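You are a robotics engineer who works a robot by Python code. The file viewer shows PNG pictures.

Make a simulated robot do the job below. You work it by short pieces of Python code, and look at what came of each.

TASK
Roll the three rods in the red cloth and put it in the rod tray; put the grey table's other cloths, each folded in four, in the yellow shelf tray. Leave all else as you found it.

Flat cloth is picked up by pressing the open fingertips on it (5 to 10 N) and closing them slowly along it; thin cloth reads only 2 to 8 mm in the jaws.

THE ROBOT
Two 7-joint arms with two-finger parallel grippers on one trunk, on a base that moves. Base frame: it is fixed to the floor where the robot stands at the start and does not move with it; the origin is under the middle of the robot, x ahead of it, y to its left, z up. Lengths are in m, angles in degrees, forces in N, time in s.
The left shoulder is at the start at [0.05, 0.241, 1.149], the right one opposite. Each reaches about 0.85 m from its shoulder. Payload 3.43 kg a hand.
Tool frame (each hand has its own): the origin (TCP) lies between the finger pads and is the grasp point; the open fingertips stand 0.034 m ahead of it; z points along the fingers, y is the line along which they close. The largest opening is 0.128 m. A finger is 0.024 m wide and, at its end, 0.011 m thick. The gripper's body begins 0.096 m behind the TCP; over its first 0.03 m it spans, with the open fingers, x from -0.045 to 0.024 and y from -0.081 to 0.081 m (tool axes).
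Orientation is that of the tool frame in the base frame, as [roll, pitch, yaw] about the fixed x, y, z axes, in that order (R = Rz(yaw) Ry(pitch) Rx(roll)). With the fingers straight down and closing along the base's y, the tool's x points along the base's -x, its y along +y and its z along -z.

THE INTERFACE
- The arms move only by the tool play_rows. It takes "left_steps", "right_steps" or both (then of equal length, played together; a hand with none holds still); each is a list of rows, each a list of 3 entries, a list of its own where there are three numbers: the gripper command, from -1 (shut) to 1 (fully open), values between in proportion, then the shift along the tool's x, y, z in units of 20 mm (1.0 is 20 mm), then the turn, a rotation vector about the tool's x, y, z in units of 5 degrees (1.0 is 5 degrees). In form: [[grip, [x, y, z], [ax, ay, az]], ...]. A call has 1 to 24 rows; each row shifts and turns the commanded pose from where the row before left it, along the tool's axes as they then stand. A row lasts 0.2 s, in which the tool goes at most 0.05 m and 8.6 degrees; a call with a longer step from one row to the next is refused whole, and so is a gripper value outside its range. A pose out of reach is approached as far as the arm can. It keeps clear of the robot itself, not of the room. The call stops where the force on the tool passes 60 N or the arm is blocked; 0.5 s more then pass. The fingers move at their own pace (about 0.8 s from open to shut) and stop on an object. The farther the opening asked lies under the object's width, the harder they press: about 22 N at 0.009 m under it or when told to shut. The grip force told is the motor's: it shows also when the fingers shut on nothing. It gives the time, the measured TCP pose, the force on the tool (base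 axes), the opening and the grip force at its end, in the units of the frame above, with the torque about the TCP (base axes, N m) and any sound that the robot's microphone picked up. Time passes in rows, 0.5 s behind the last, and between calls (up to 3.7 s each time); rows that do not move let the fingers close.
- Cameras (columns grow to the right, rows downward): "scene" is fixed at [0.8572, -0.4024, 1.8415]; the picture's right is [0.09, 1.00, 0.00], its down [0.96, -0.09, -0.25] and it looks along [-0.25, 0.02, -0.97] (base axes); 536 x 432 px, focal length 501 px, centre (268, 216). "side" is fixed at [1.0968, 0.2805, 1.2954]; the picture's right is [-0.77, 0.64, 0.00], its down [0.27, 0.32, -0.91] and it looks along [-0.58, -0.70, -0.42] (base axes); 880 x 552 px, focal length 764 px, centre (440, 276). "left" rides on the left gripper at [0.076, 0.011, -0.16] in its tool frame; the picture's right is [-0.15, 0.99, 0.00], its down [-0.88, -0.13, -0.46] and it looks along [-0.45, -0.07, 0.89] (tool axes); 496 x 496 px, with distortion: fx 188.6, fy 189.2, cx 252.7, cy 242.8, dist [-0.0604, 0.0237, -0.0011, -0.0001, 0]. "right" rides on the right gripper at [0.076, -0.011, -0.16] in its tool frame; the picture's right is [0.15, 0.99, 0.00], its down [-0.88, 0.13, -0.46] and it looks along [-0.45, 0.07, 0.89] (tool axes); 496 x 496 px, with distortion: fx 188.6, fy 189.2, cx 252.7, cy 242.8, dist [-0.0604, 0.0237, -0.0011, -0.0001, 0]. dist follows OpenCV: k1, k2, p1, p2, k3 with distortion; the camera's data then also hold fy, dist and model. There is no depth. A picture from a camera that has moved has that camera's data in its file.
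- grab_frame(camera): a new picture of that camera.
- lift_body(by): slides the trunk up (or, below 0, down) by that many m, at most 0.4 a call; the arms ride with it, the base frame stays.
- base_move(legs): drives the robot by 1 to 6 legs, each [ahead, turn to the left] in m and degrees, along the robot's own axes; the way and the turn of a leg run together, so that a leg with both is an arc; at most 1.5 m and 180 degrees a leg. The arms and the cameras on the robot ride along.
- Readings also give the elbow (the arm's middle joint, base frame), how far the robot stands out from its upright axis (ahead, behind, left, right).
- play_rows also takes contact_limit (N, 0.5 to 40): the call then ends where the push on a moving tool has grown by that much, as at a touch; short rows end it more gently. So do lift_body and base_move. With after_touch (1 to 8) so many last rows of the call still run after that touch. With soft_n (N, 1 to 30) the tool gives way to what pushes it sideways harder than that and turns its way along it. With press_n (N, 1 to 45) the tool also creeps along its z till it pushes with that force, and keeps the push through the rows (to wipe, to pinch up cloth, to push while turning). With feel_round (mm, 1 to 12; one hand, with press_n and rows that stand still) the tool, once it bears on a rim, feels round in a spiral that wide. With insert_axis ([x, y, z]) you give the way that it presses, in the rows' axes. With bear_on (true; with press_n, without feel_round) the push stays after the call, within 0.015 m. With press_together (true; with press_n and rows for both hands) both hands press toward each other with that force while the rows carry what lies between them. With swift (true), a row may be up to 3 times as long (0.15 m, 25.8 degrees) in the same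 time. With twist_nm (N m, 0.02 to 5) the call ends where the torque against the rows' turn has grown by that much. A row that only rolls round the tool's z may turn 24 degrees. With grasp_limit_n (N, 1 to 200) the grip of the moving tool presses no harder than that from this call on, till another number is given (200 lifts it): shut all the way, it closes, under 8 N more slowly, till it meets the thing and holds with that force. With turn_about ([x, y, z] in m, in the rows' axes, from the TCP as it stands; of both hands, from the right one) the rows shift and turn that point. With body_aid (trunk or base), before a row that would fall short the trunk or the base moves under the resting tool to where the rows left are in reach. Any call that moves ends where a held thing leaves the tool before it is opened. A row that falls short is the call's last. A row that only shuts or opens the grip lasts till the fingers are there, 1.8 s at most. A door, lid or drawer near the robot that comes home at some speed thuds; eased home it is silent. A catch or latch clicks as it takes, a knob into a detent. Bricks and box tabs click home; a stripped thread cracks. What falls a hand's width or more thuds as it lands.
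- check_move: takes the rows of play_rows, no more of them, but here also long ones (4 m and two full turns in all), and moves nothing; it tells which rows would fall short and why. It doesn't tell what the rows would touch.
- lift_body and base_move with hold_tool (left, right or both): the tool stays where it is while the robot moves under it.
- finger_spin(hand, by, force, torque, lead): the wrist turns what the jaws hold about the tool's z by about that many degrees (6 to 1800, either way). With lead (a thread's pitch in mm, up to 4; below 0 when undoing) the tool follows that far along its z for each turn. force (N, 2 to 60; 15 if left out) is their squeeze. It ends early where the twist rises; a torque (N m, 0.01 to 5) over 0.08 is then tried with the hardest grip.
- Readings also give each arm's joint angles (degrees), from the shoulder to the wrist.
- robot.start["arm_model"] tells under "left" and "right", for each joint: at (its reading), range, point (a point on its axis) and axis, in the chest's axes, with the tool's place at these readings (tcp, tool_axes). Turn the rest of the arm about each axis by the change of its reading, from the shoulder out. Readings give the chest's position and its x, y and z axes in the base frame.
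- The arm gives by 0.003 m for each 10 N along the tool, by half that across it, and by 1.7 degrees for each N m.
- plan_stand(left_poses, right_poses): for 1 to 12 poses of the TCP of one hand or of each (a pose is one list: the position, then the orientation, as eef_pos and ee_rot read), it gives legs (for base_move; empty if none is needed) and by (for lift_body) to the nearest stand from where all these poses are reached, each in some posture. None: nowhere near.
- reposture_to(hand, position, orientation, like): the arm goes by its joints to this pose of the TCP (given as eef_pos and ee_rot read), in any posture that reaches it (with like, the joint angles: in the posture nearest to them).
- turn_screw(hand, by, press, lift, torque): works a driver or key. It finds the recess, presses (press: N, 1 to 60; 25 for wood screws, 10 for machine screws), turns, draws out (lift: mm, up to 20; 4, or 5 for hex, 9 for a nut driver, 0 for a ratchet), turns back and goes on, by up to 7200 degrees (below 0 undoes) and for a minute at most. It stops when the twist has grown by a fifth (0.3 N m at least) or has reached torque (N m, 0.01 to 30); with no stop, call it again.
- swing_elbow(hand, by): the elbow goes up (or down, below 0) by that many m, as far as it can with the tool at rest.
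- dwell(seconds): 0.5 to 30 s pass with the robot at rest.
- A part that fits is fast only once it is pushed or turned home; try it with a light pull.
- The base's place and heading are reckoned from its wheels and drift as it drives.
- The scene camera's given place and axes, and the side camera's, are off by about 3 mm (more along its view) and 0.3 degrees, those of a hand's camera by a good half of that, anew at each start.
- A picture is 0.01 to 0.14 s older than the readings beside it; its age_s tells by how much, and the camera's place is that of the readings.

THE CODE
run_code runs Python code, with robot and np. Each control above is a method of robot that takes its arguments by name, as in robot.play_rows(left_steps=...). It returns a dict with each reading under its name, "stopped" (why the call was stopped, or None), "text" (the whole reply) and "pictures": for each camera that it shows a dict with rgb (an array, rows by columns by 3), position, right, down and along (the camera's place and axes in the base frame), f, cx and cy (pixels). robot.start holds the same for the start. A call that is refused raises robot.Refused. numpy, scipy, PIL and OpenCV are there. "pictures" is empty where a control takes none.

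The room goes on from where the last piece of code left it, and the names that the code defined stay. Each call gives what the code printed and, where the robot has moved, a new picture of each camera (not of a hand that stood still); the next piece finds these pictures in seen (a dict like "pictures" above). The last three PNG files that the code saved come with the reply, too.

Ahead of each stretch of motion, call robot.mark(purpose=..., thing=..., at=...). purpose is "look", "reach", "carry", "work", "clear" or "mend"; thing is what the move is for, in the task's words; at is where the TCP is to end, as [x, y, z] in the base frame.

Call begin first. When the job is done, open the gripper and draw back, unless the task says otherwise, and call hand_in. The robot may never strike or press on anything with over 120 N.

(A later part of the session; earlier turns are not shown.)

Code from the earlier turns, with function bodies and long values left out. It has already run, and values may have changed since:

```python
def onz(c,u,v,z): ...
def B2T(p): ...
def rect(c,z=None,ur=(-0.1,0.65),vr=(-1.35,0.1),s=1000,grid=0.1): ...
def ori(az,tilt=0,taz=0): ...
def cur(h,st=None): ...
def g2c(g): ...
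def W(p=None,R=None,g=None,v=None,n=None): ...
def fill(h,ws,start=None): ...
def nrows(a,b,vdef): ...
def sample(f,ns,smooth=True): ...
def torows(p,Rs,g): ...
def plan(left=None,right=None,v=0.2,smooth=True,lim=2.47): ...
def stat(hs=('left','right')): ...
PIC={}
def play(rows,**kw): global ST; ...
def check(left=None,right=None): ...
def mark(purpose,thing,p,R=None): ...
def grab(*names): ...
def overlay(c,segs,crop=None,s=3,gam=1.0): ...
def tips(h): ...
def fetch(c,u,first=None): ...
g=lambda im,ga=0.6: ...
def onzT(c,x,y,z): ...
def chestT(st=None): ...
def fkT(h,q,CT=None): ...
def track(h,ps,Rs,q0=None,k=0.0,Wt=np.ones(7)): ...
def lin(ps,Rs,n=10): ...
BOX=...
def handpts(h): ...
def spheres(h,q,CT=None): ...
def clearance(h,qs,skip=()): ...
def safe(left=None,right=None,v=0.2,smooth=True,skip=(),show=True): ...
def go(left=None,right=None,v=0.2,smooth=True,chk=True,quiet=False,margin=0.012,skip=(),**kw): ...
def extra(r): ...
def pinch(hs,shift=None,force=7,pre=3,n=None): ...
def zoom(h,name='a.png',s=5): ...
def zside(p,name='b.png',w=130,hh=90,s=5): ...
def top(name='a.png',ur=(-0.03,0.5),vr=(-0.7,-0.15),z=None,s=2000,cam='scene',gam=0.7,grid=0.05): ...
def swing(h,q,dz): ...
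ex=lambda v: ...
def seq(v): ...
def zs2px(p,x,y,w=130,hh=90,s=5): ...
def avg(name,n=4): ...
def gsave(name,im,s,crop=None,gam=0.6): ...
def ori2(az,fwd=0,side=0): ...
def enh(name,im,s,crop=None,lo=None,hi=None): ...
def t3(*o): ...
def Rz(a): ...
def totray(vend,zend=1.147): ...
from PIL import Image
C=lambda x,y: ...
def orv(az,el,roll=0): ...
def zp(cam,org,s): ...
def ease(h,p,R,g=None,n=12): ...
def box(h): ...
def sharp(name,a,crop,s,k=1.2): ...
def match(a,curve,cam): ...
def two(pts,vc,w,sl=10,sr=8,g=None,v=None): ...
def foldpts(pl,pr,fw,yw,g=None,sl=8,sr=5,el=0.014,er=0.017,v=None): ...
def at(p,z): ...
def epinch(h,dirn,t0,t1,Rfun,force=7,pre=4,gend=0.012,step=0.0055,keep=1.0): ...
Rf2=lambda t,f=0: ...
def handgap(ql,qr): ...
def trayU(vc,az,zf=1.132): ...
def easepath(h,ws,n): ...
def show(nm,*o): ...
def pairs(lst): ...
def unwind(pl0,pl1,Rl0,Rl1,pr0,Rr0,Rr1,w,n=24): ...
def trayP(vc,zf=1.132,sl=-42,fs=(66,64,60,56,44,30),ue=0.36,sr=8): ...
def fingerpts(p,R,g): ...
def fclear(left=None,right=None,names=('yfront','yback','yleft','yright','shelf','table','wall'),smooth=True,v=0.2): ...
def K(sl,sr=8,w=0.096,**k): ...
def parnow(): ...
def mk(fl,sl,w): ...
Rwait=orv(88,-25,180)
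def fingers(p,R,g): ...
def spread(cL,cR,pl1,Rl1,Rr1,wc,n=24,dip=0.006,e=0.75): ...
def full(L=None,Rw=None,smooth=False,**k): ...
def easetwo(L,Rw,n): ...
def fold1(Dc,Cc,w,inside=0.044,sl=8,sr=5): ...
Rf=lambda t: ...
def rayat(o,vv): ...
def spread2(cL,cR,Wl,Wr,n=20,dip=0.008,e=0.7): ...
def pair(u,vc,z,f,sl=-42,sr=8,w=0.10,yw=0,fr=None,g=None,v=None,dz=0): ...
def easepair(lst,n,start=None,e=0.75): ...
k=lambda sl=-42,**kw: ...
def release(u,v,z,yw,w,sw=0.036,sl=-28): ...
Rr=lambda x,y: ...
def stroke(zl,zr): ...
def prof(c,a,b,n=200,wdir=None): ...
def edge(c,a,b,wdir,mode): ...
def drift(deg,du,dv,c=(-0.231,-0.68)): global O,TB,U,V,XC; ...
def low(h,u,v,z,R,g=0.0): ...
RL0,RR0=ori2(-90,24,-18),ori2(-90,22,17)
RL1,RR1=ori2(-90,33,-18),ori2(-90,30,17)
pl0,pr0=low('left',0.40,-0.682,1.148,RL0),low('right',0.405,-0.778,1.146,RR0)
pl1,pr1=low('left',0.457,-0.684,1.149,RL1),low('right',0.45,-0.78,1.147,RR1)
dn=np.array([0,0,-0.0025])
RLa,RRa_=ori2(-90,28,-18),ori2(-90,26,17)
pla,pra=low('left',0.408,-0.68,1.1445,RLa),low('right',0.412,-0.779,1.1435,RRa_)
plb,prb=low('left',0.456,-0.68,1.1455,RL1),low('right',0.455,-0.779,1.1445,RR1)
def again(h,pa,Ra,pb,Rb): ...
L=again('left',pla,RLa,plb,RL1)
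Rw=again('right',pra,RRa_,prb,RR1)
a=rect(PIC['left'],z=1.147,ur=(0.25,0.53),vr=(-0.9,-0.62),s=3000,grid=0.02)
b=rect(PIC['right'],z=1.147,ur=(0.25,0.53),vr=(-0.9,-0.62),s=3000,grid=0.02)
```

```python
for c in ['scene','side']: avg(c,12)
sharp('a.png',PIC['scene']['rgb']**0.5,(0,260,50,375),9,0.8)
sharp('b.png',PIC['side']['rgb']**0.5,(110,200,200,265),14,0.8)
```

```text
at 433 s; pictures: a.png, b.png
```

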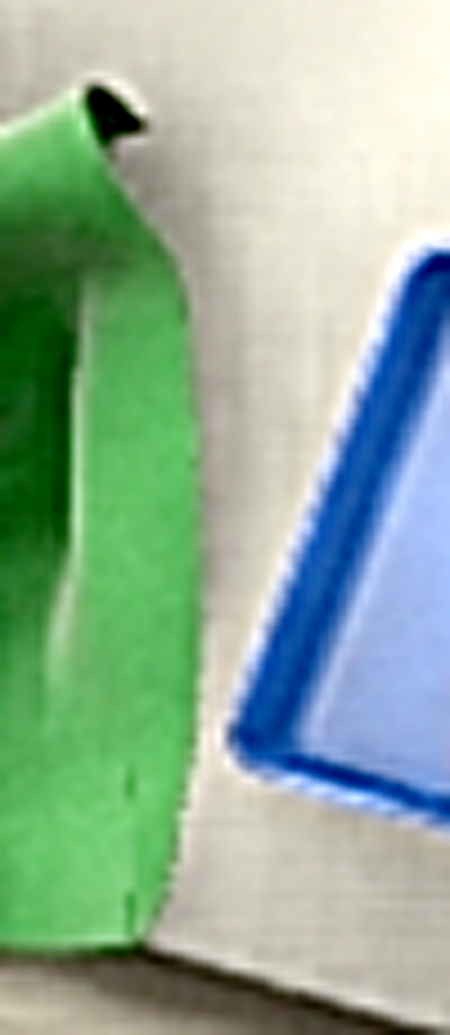

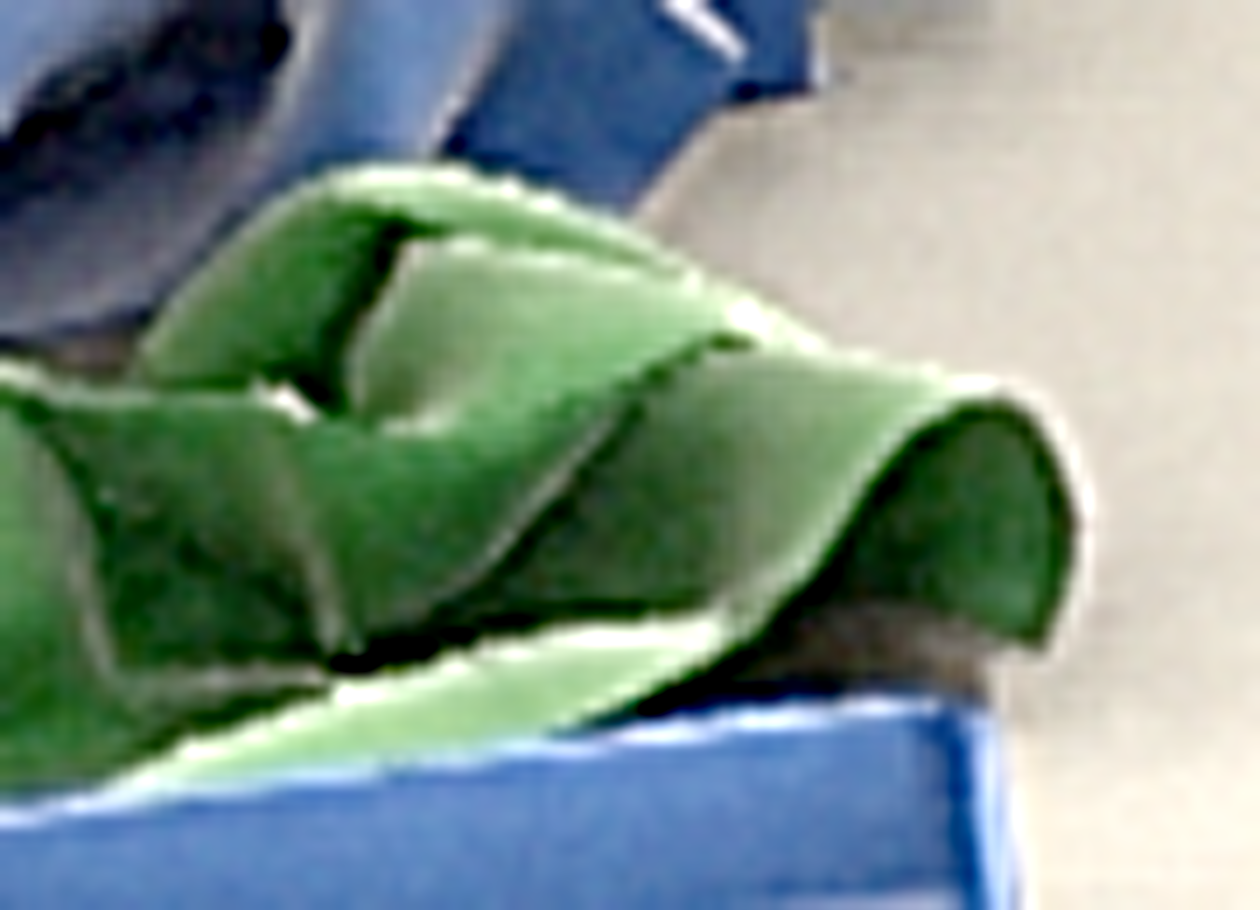

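```python
S=zp('scene',(0,260),9);D=zp('side',(110,200),14)
print('tip',t3(S(148,125),D(1048,648)))
ed=[(148,125),(125,100),(97,85),(87,100),(100,145),(130,195),(170,250),(187,310)]
for q in [(1075,560),(1065,470),(1000,398),(920,430),(830,540),(740,625)]: print(q,match(D(*q),ed,S))
print('lower edge on table',[B2T(onz(PIC['side'],*D(*q)[1:],0.80)).round(3) for q in [(1048,648),(960,615),(880,600)]],B2T(onz(PIC['scene'],*S(108,143)[1:],0.80)))
```

```text
tip (array([ 0.3507, -0.6944,  0.798 ]), np.float64(0.0))
(1075, 560) (array([ 0.3462, -0.6999,  0.8068]), np.float64(0.0), array([115.,  95.]))
(1065, 470) (array([ 0.3458, -0.6948,  0.8203]), np.float64(0.0), array([107.,  90.]))
(1000, 398) (array([ 0.3516, -0.6903,  0.832 ]), np.float64(0.0002), array([ 91., 112.]))
(920, 430) (array([ 0.361 , -0.6812,  0.8325]), np.float64(0.0001), array([111., 163.]))
(830, 540) (array([ 0.3725, -0.67  ,  0.8243]), np.float64(0.0002), array([155., 230.]))
(740, 625) (array([ 0.384 , -0.6618,  0.8183]), np.float64(0.0002), array([182., 294.]))
lower edge on table [array([ 0.351, -0.689,  0.8  ]), array([ 0.36 , -0.704,  0.8  ]), array([ 0.369, -0.712,  0.8  ])] [ 0.3571 -0.7007  0.8   ]
at 433 s; pictures: none, as the robot has not moved
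```

```python
Rg=orv(-45,-26,0);pg=np.array([0.358,-0.7125,0.8128]);pre=pg-0.05*Rg[:,2]+[0,0,-0.004]
L=easepath('left',[W((0.452,-0.692,1.19),None,0.0),W((0.33,-0.65,1.225),ori2(-85,34,-24),0.01),W((0.215,-0.555,1.17),ori2(-72,32,-30),0.02),W((0.19,-0.545,1.02),orv(-46,-42,8),0.028),W((0.245,-0.60,0.885),orv(-45,-29,0),0.028),W(pre,Rg,0.028)],24)
Rw=easepath('right',[W((0.452,-0.773,1.19),None,0.0),W((0.32,-0.83,1.225),ori2(-90,26,22),0.015),W((0.185,-0.855,1.17),ori2(-90,13,33),0.03),W((0.13,-0.81,1.01),ori2(-90,2,54),0.04),W((0.125,-0.77,0.93),Rwait,0.04)],24)
rows,SM=plan(L,Rw,smooth=False,lim=7.3);print(len(rows['left']),max(np.linalg.norm(x[1]) for x in rows['left']))
BOX['rodtray']=((0.352,-0.612,0.79),(0.477,-0.28,0.829));BOX['rack']=((0.035,-0.228,0.79),(0.192,-0.068,0.825))
safe(L+[W(pg,Rg,n=3)],Rw+[W(n=3)],smooth=False);fclear(L,Rw,smooth=False)
print(robot.check_move(left_steps=rows['left'],right_steps=rows['right'])['text'][:300])
```

```text
24 3.167997957701362
left 34 rows; end q [  51.   32.  -78.   95. -162.   25.   43.] elbow [ 0.03 -0.29  0.98] {'wall': (0.054, 0, 'hand'), 'table': (0.029, 33, 'hand'), 'yleft': (0.045, 0, 'hand'), 'rail2': (0.033, 1, 'hand'), 'rodtray': (0.031, 33, 'hand')}
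right 34 rows; end q [ 62.  77. -81. 122. 140. -41. -79.] elbow [-0.1  -1.22  1.11] {'shelf': (0.058, 22, 'hand'), 'wall': (0.047, 0, 'hand'), 'rail2': (0.026, 2, 'hand')}
fingers {'left': {'yback': (0.0109, 1), 'yleft': (0.0204, 1), 'shelf': (0.0272, 1), 'table': (0.0224, 31)}, 'right': {'yback': (0.0095, 1), 'shelf': (0.0244, 1)}}
every row is in reach
at 433 s; pictures: scene, side
```

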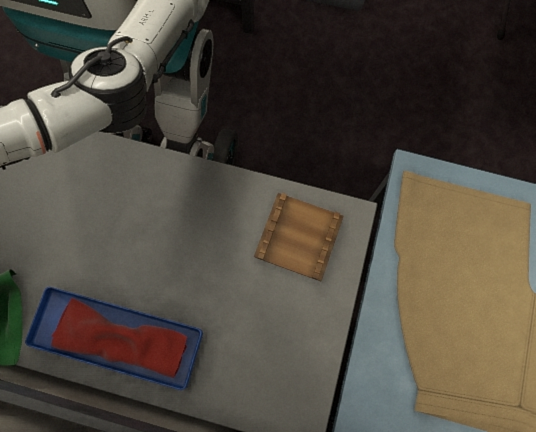

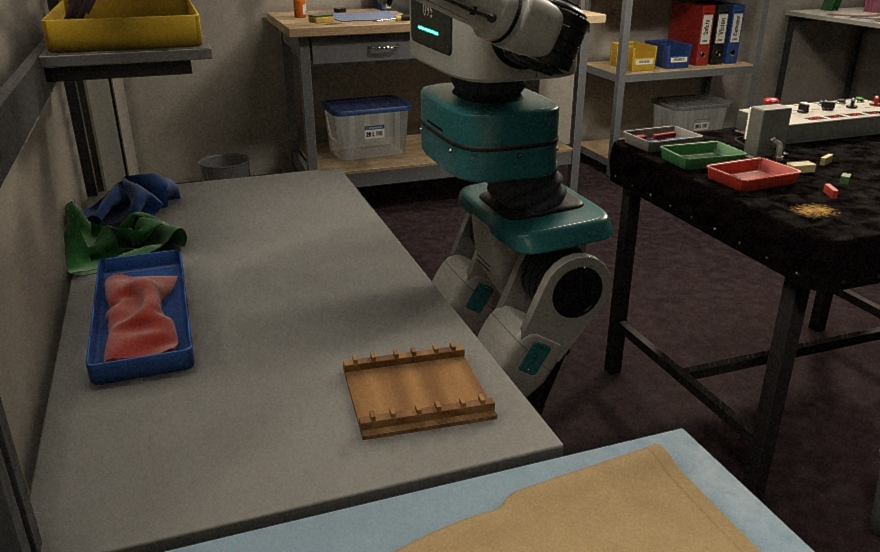

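```python
mark('reach','green cloth',pre,Rg)
go(L,Rw,smooth=False,swift=True)
for c in ['left','side','scene','right']: avg(c,5)
arch=[(0.369,-0.712,0.8),(0.3507,-0.6944,0.798),(0.3462,-0.6999,0.8068),(0.3458,-0.6948,0.8203),(0.3516,-0.6903,0.832),(0.361,-0.6812,0.8325),(0.3725,-0.67,0.8243),(0.384,-0.6618,0.8183)]
Image.fromarray(overlay(PIC['left'],[arch],(170,110,340,280),5,0.55)).save('a.png')
pl,Rl=cur('left');pr,RR=cur('right')
Image.fromarray(overlay(PIC['side'],fingers(pl,Rl,0.0285)+fingers(pg,Rg,0.028),(130,170,290,280),6,0.55)).save('b.png')
check([W(pg,Rg)])
```

```text
left tip [ 0.3278 -0.6805  0.8304] z [ 0.64 -0.63 -0.44] x [ 0.31 -0.31  0.9 ] gap 0.0286 gf 0.1 F [0.7 1.5 0.8] q [43.0, 39.0, -69.8, 105.9, -157.9, 28.7, 34.7] elb [-0.   -0.26  0.97]
right tip [ 0.1249 -0.77    0.9293] z [ 0.03  0.9  -0.43] x [-0.01 -0.43 -0.9 ] gap 0.0389 gf 0.1 F [-1.8  0.2 -0.8] q [81.5, 76.4, -102.3, 122.8, 145.6, -37.7, -83.3] elb [-0.09 -1.22  1.13]
every row is in reach
at 438 s; pictures: scene, right, left, side, a.png, b.png
```

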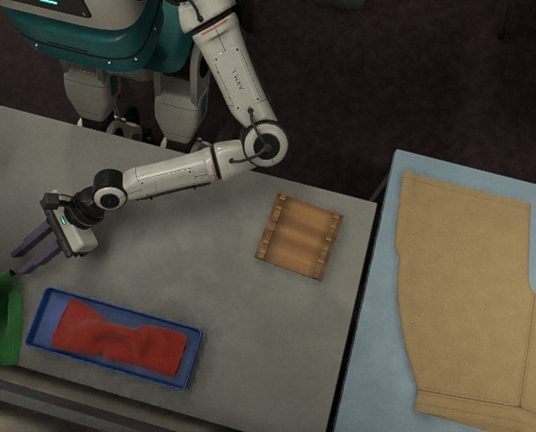

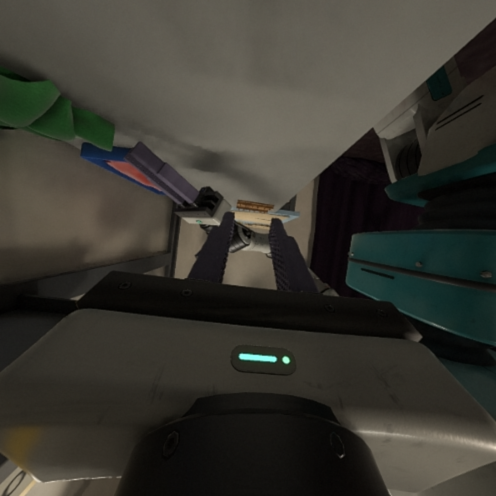

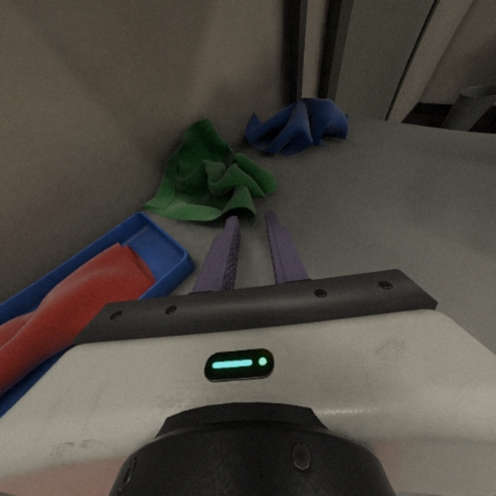

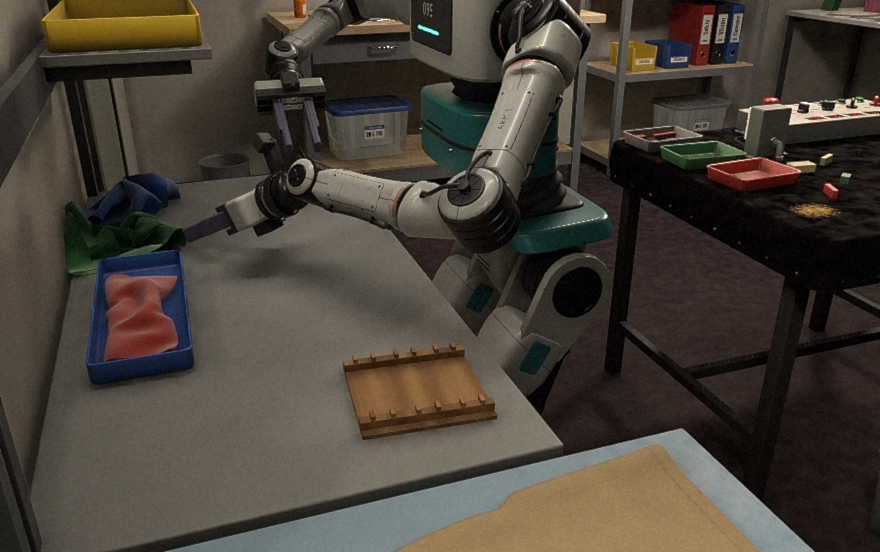

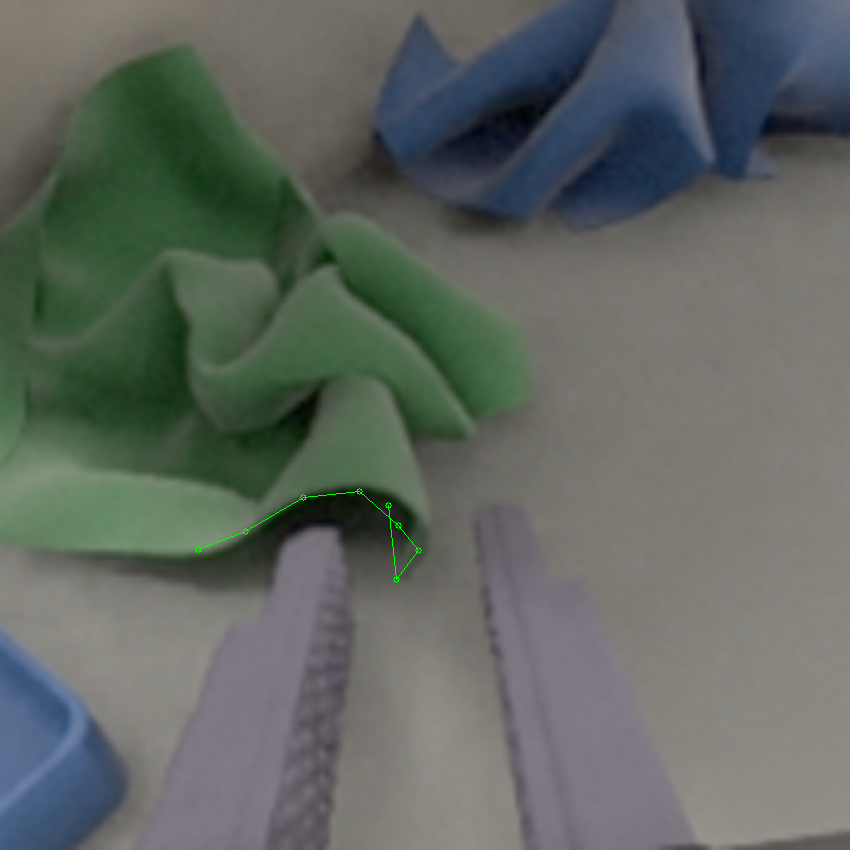

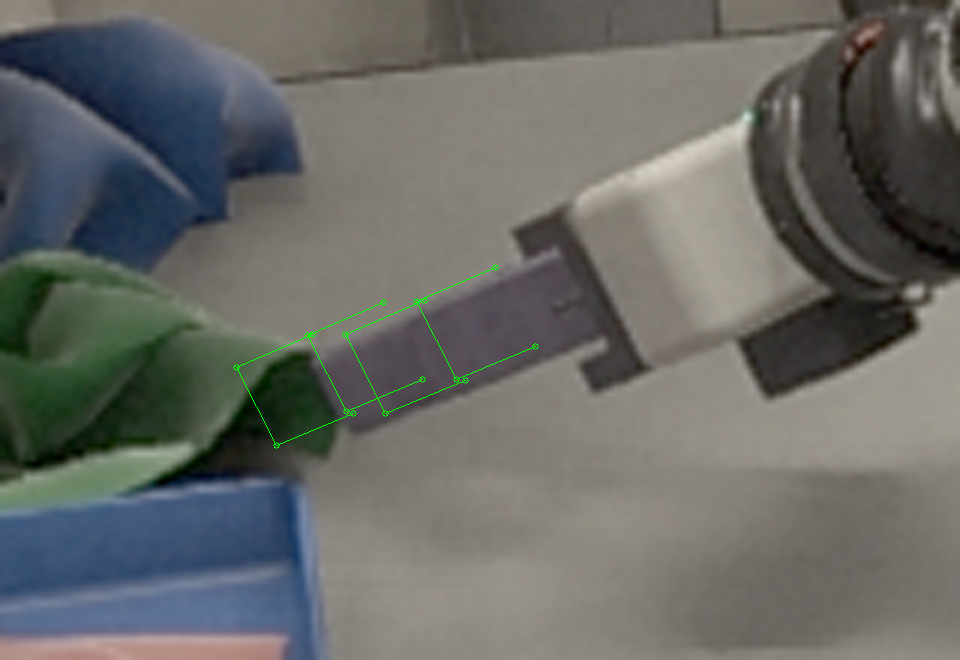

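```python
pg2=pg+0.001*Rg[:,1]+[0,0,0.0005]
mark('reach','green cloth',pg2,Rg)
ws=easepath('left',[W(pg2-0.024*Rg[:,2]+[0,0,-0.0085],Rg,0.027),W(pg2-0.002*Rg[:,2]+[0,0,-0.001],Rg,0.027)],6)+[W(pg2+0.002*Rg[:,1],g=0.014,n=2),W(g=0.0,n=1)]
fclear(ws,smooth=False)
go(ws,smooth=False)
for c in ['left','side','scene','right']: avg(c,4)
gsave('a.png',PIC['left']['rgb'],5,(170,110,340,280),0.55)
gsave('b.png',PIC['side']['rgb'],8,(110,190,240,280),0.5)
sharp('c.png',PIC['right']['rgb']**0.5,(60,80,200,190),7,0.6)
```

```text
fingers {'left': {'table': (0.0049, 6)}}
left tip [ 0.3566 -0.7138  0.8133] z [ 0.64 -0.64 -0.43] x [ 0.31 -0.31  0.9 ] gap 0.002 gf 22.2 F [-1.1 -0.2  0.7] q [40.9, 29.5, -65.7, 95.6, -154.5, 27.8, 25.8] elb [ 0.01 -0.3   0.94]
at 440 s; pictures: scene, left, side, a.png, b.png, c.png
```

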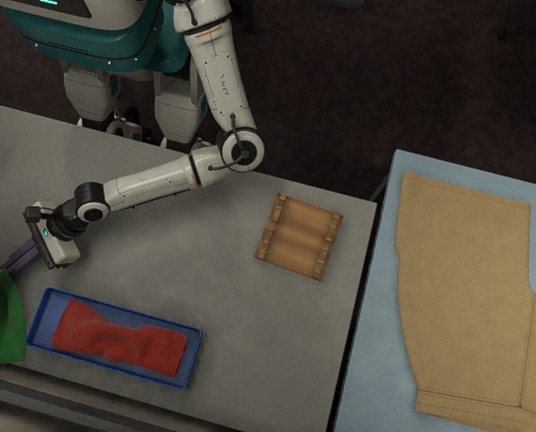

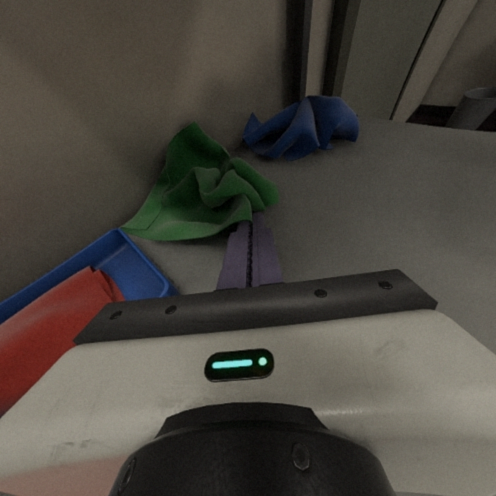

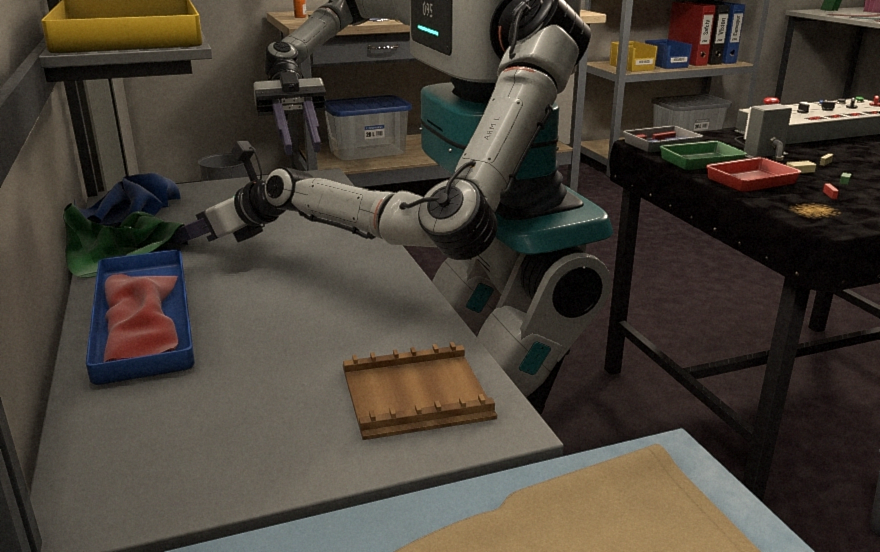

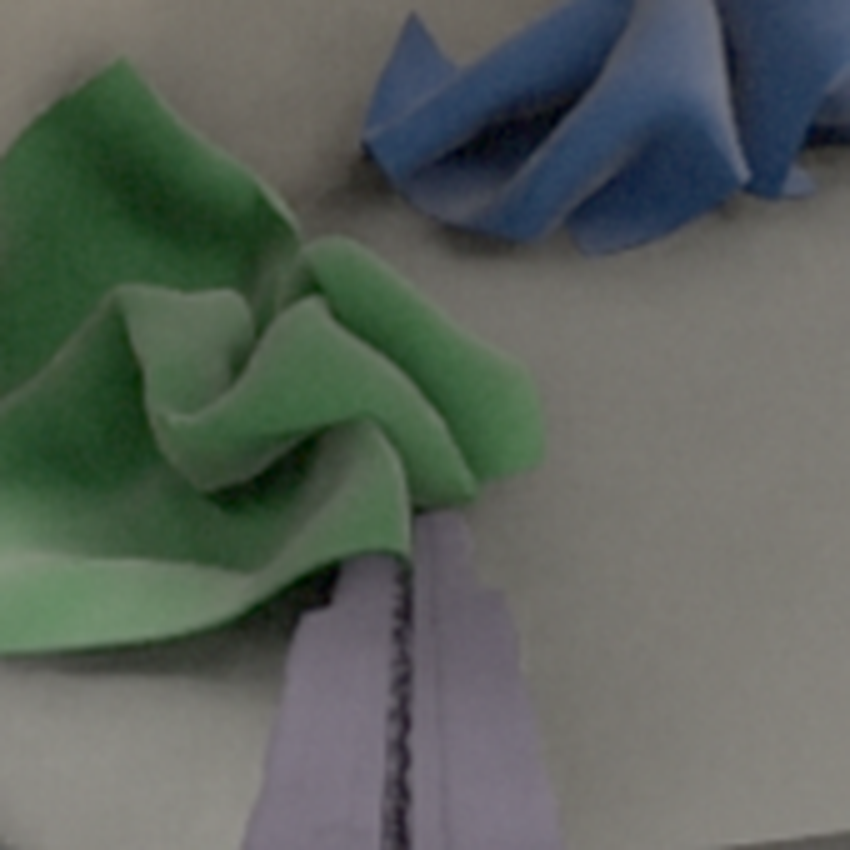

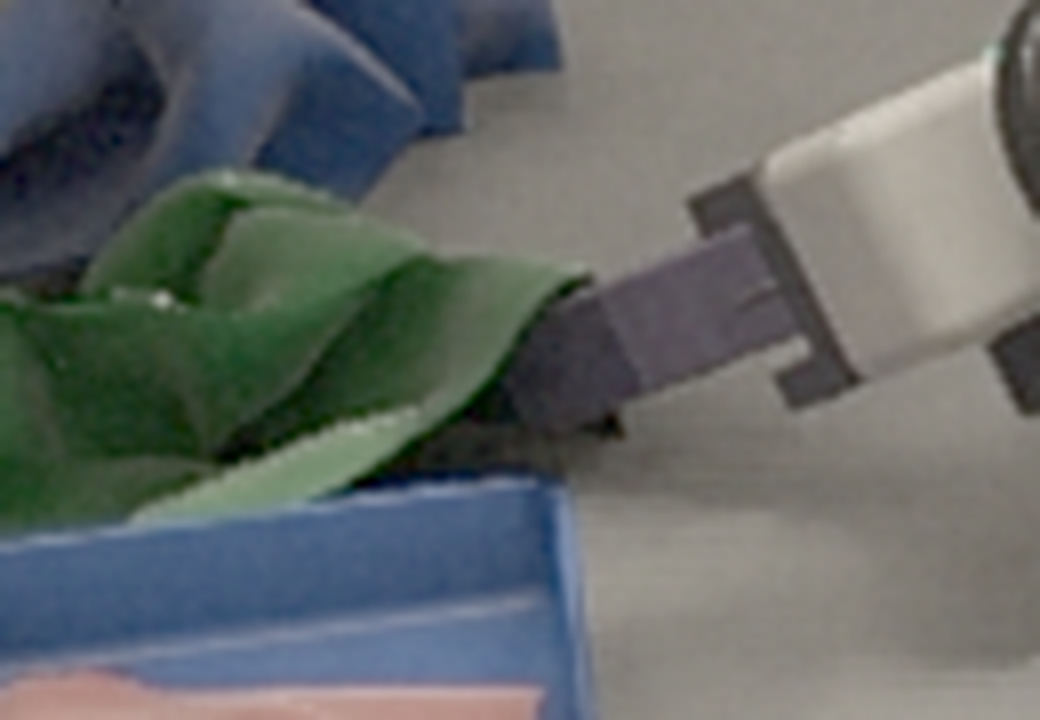

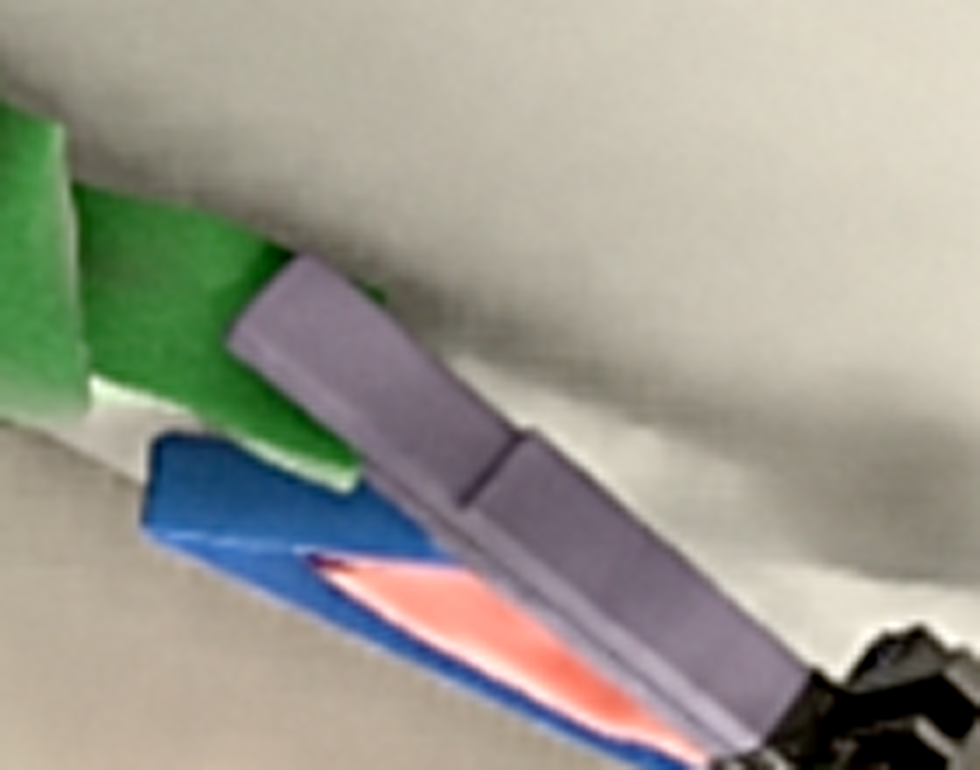

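```python
hang=np.array([0.21,-0.52,1.17]);Rh=ori(-203,56,-23)
L=easepath('left',[W((0.30,-0.68,0.85),orv(-45,-36,0)),W((0.215,-0.61,0.92),orv(-52,-64,0)),W((0.19,-0.545,1.04),ori(-105,6,0)),W((0.20,-0.52,1.14),ori(-160,32,10)),W(hang,Rh)],24)
rows,SM=plan(L,smooth=False,lim=7.3);print(len(rows['left']),max(np.linalg.norm(x[1]) for x in rows['left']),max(np.linalg.norm(x[2]) for x in rows['left'])*5)
safe(L,smooth=False);t=robot.check_move(left_steps=rows['left'])['text'];print(t[:300])
```

```text
24 2.0990710921738693 18.605332192680677
left 37 rows; end q [  99.   64.  -53.  139.  -98.   83. -126.] elbow [-0.03 -0.17  1.19] {'shelf': (0.055, 9, 'hand'), 'table': (0.033, 0, 'hand'), 'rodtray': (0.038, 0, 'hand')}
every row is in reach
at 440 s; pictures: scene, side
```

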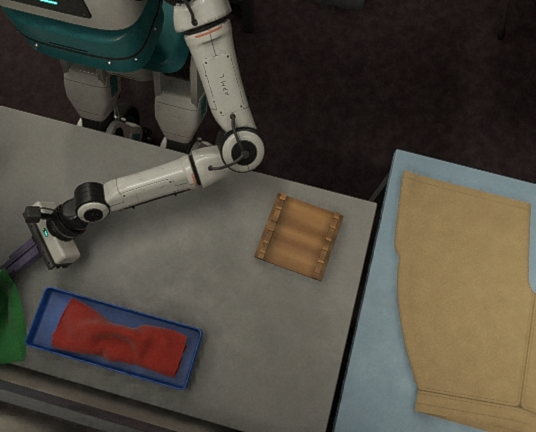

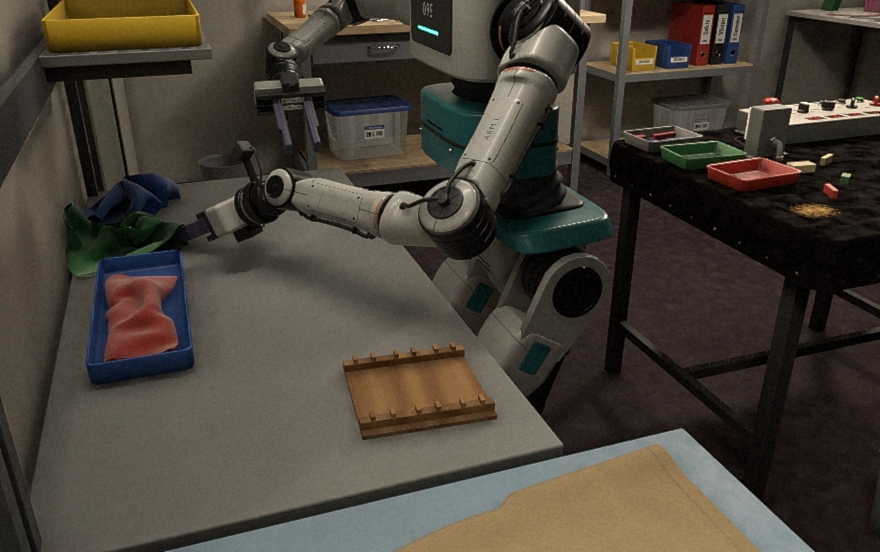

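```python
mark('carry','green cloth',hang,Rh)
go(L,smooth=False,swift=True)
robot.dwell(seconds=1.5)
for c in ['left','right','scene','side']: avg(c,5)
gsave('a.png',PIC['scene']['rgb'],6,(20,120,180,290),0.5)
gsave('b.png',PIC['side']['rgb'],3,(170,0,430,340),0.5)
sharp('c.png',np.hstack([PIC['right']['rgb'][110:310,160:320],PIC['left']['rgb'][0:200,160:320]])**0.5,(0,0,320,200),5,0.7)
```

```text
left tip [ 0.2088 -0.5212  1.1706] z [ 0.77 -0.32 -0.56] x [-0.51  0.21 -0.83] gap 0.002 gf 22.2 F [-1.4  0.2 -0.6] q [118.2, 67.2, -74.1, 139.3, -96.0, 74.3, -123.5] elb [-0.06 -0.16  1.22]
at 449 s; pictures: scene, left, side, a.png, b.png, c.png
```

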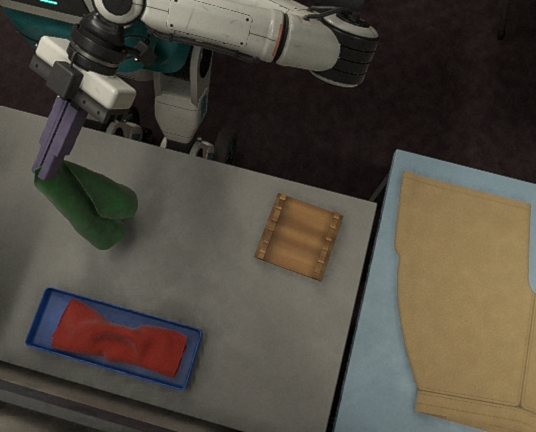

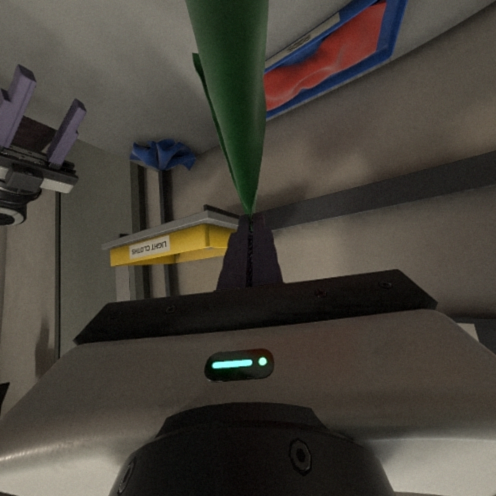

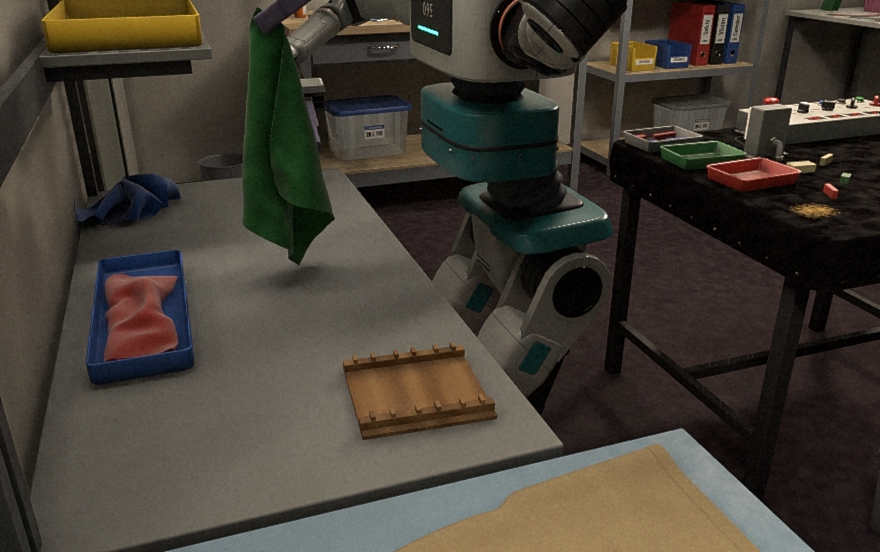

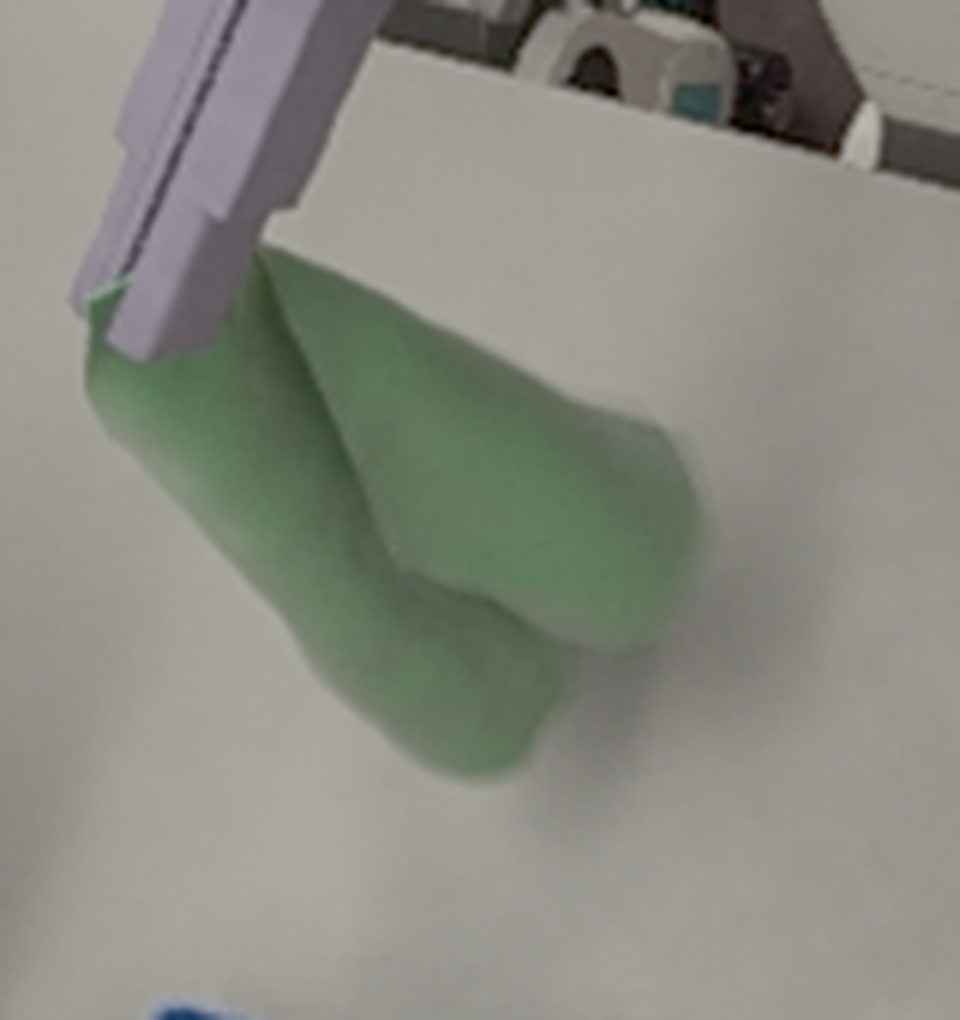

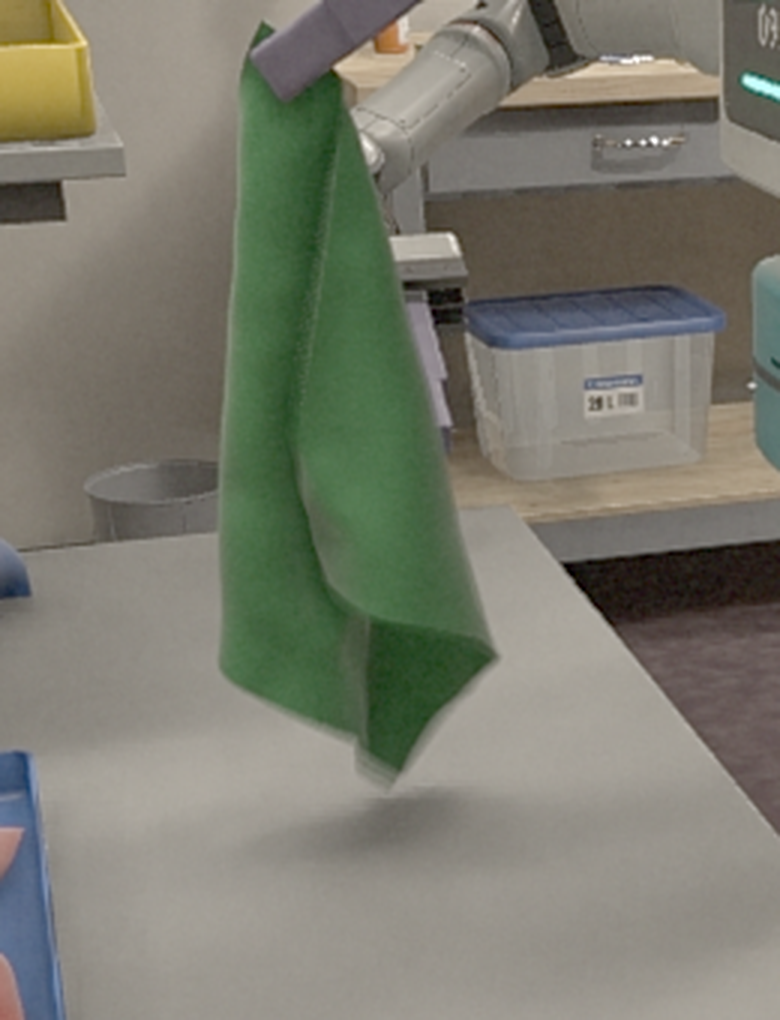

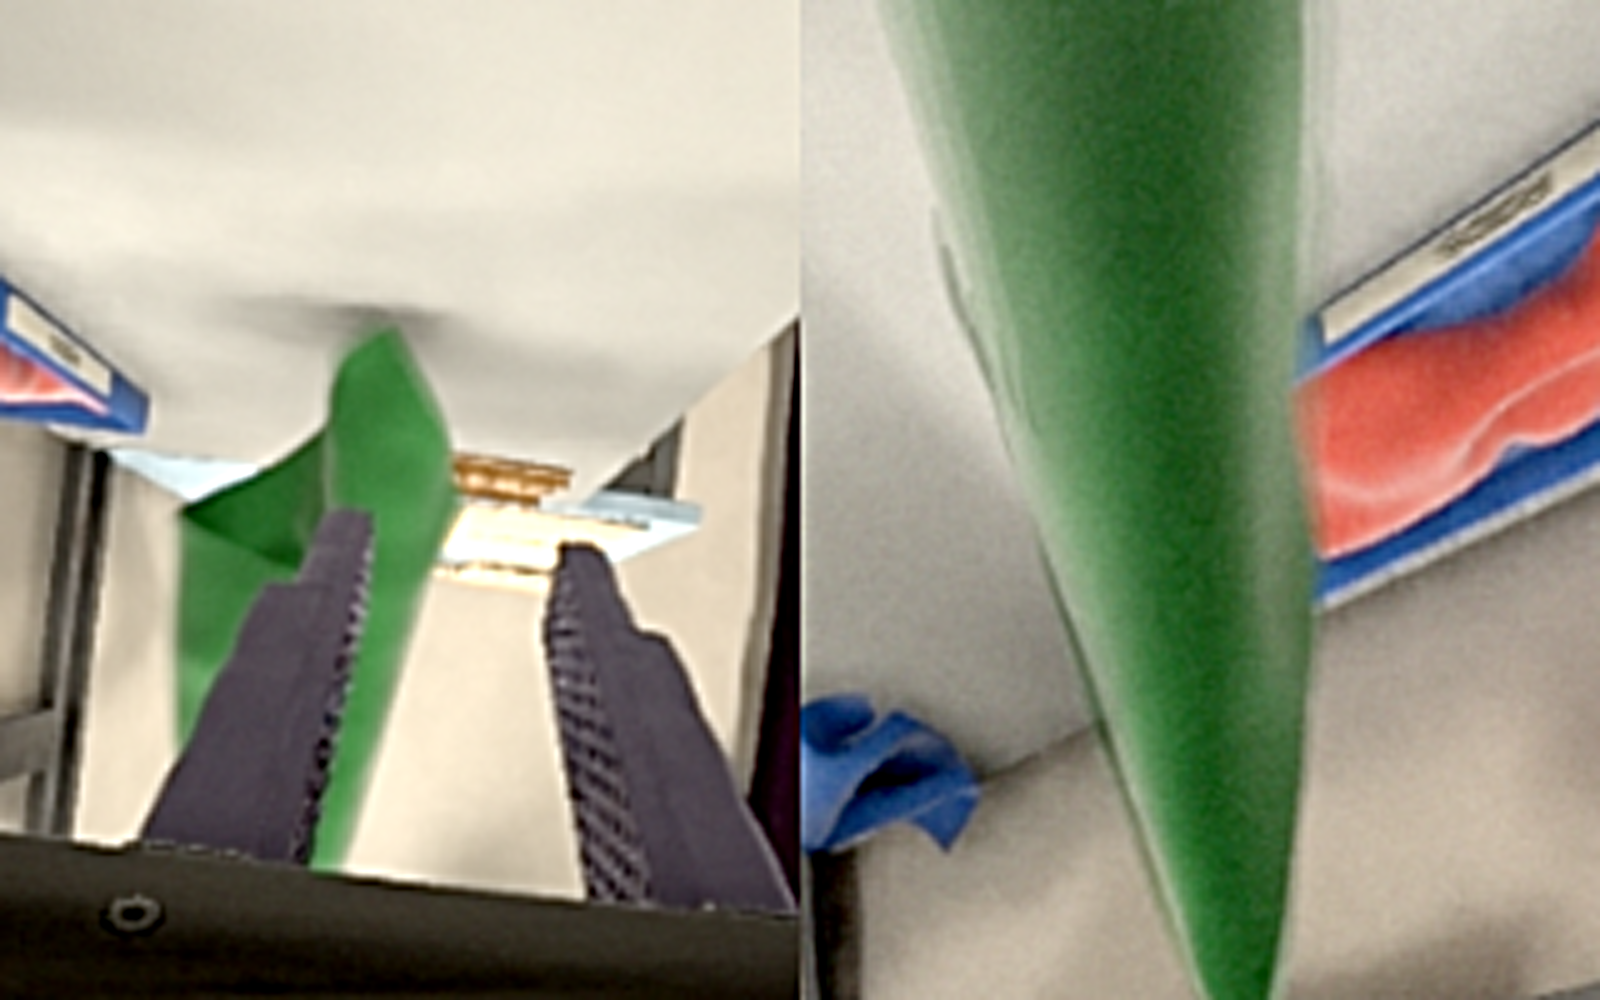

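```python
for c in ['left','right','scene','side']: avg(c,6)
sharp('a.png',PIC['scene']['rgb']**0.5,(25,150,150,265),8,0.8)
sharp('b.png',PIC['side']['rgb']**0.5,(225,90,355,280),6,0.8)
sharp('c.png',np.hstack([PIC['right']['rgb'][150:300,170:290],PIC['left']['rgb'][0:150,160:280]])**0.5,(0,0,240,150),7,0.7)
```

```text
at 453 s; pictures: a.png, b.png, c.png
```

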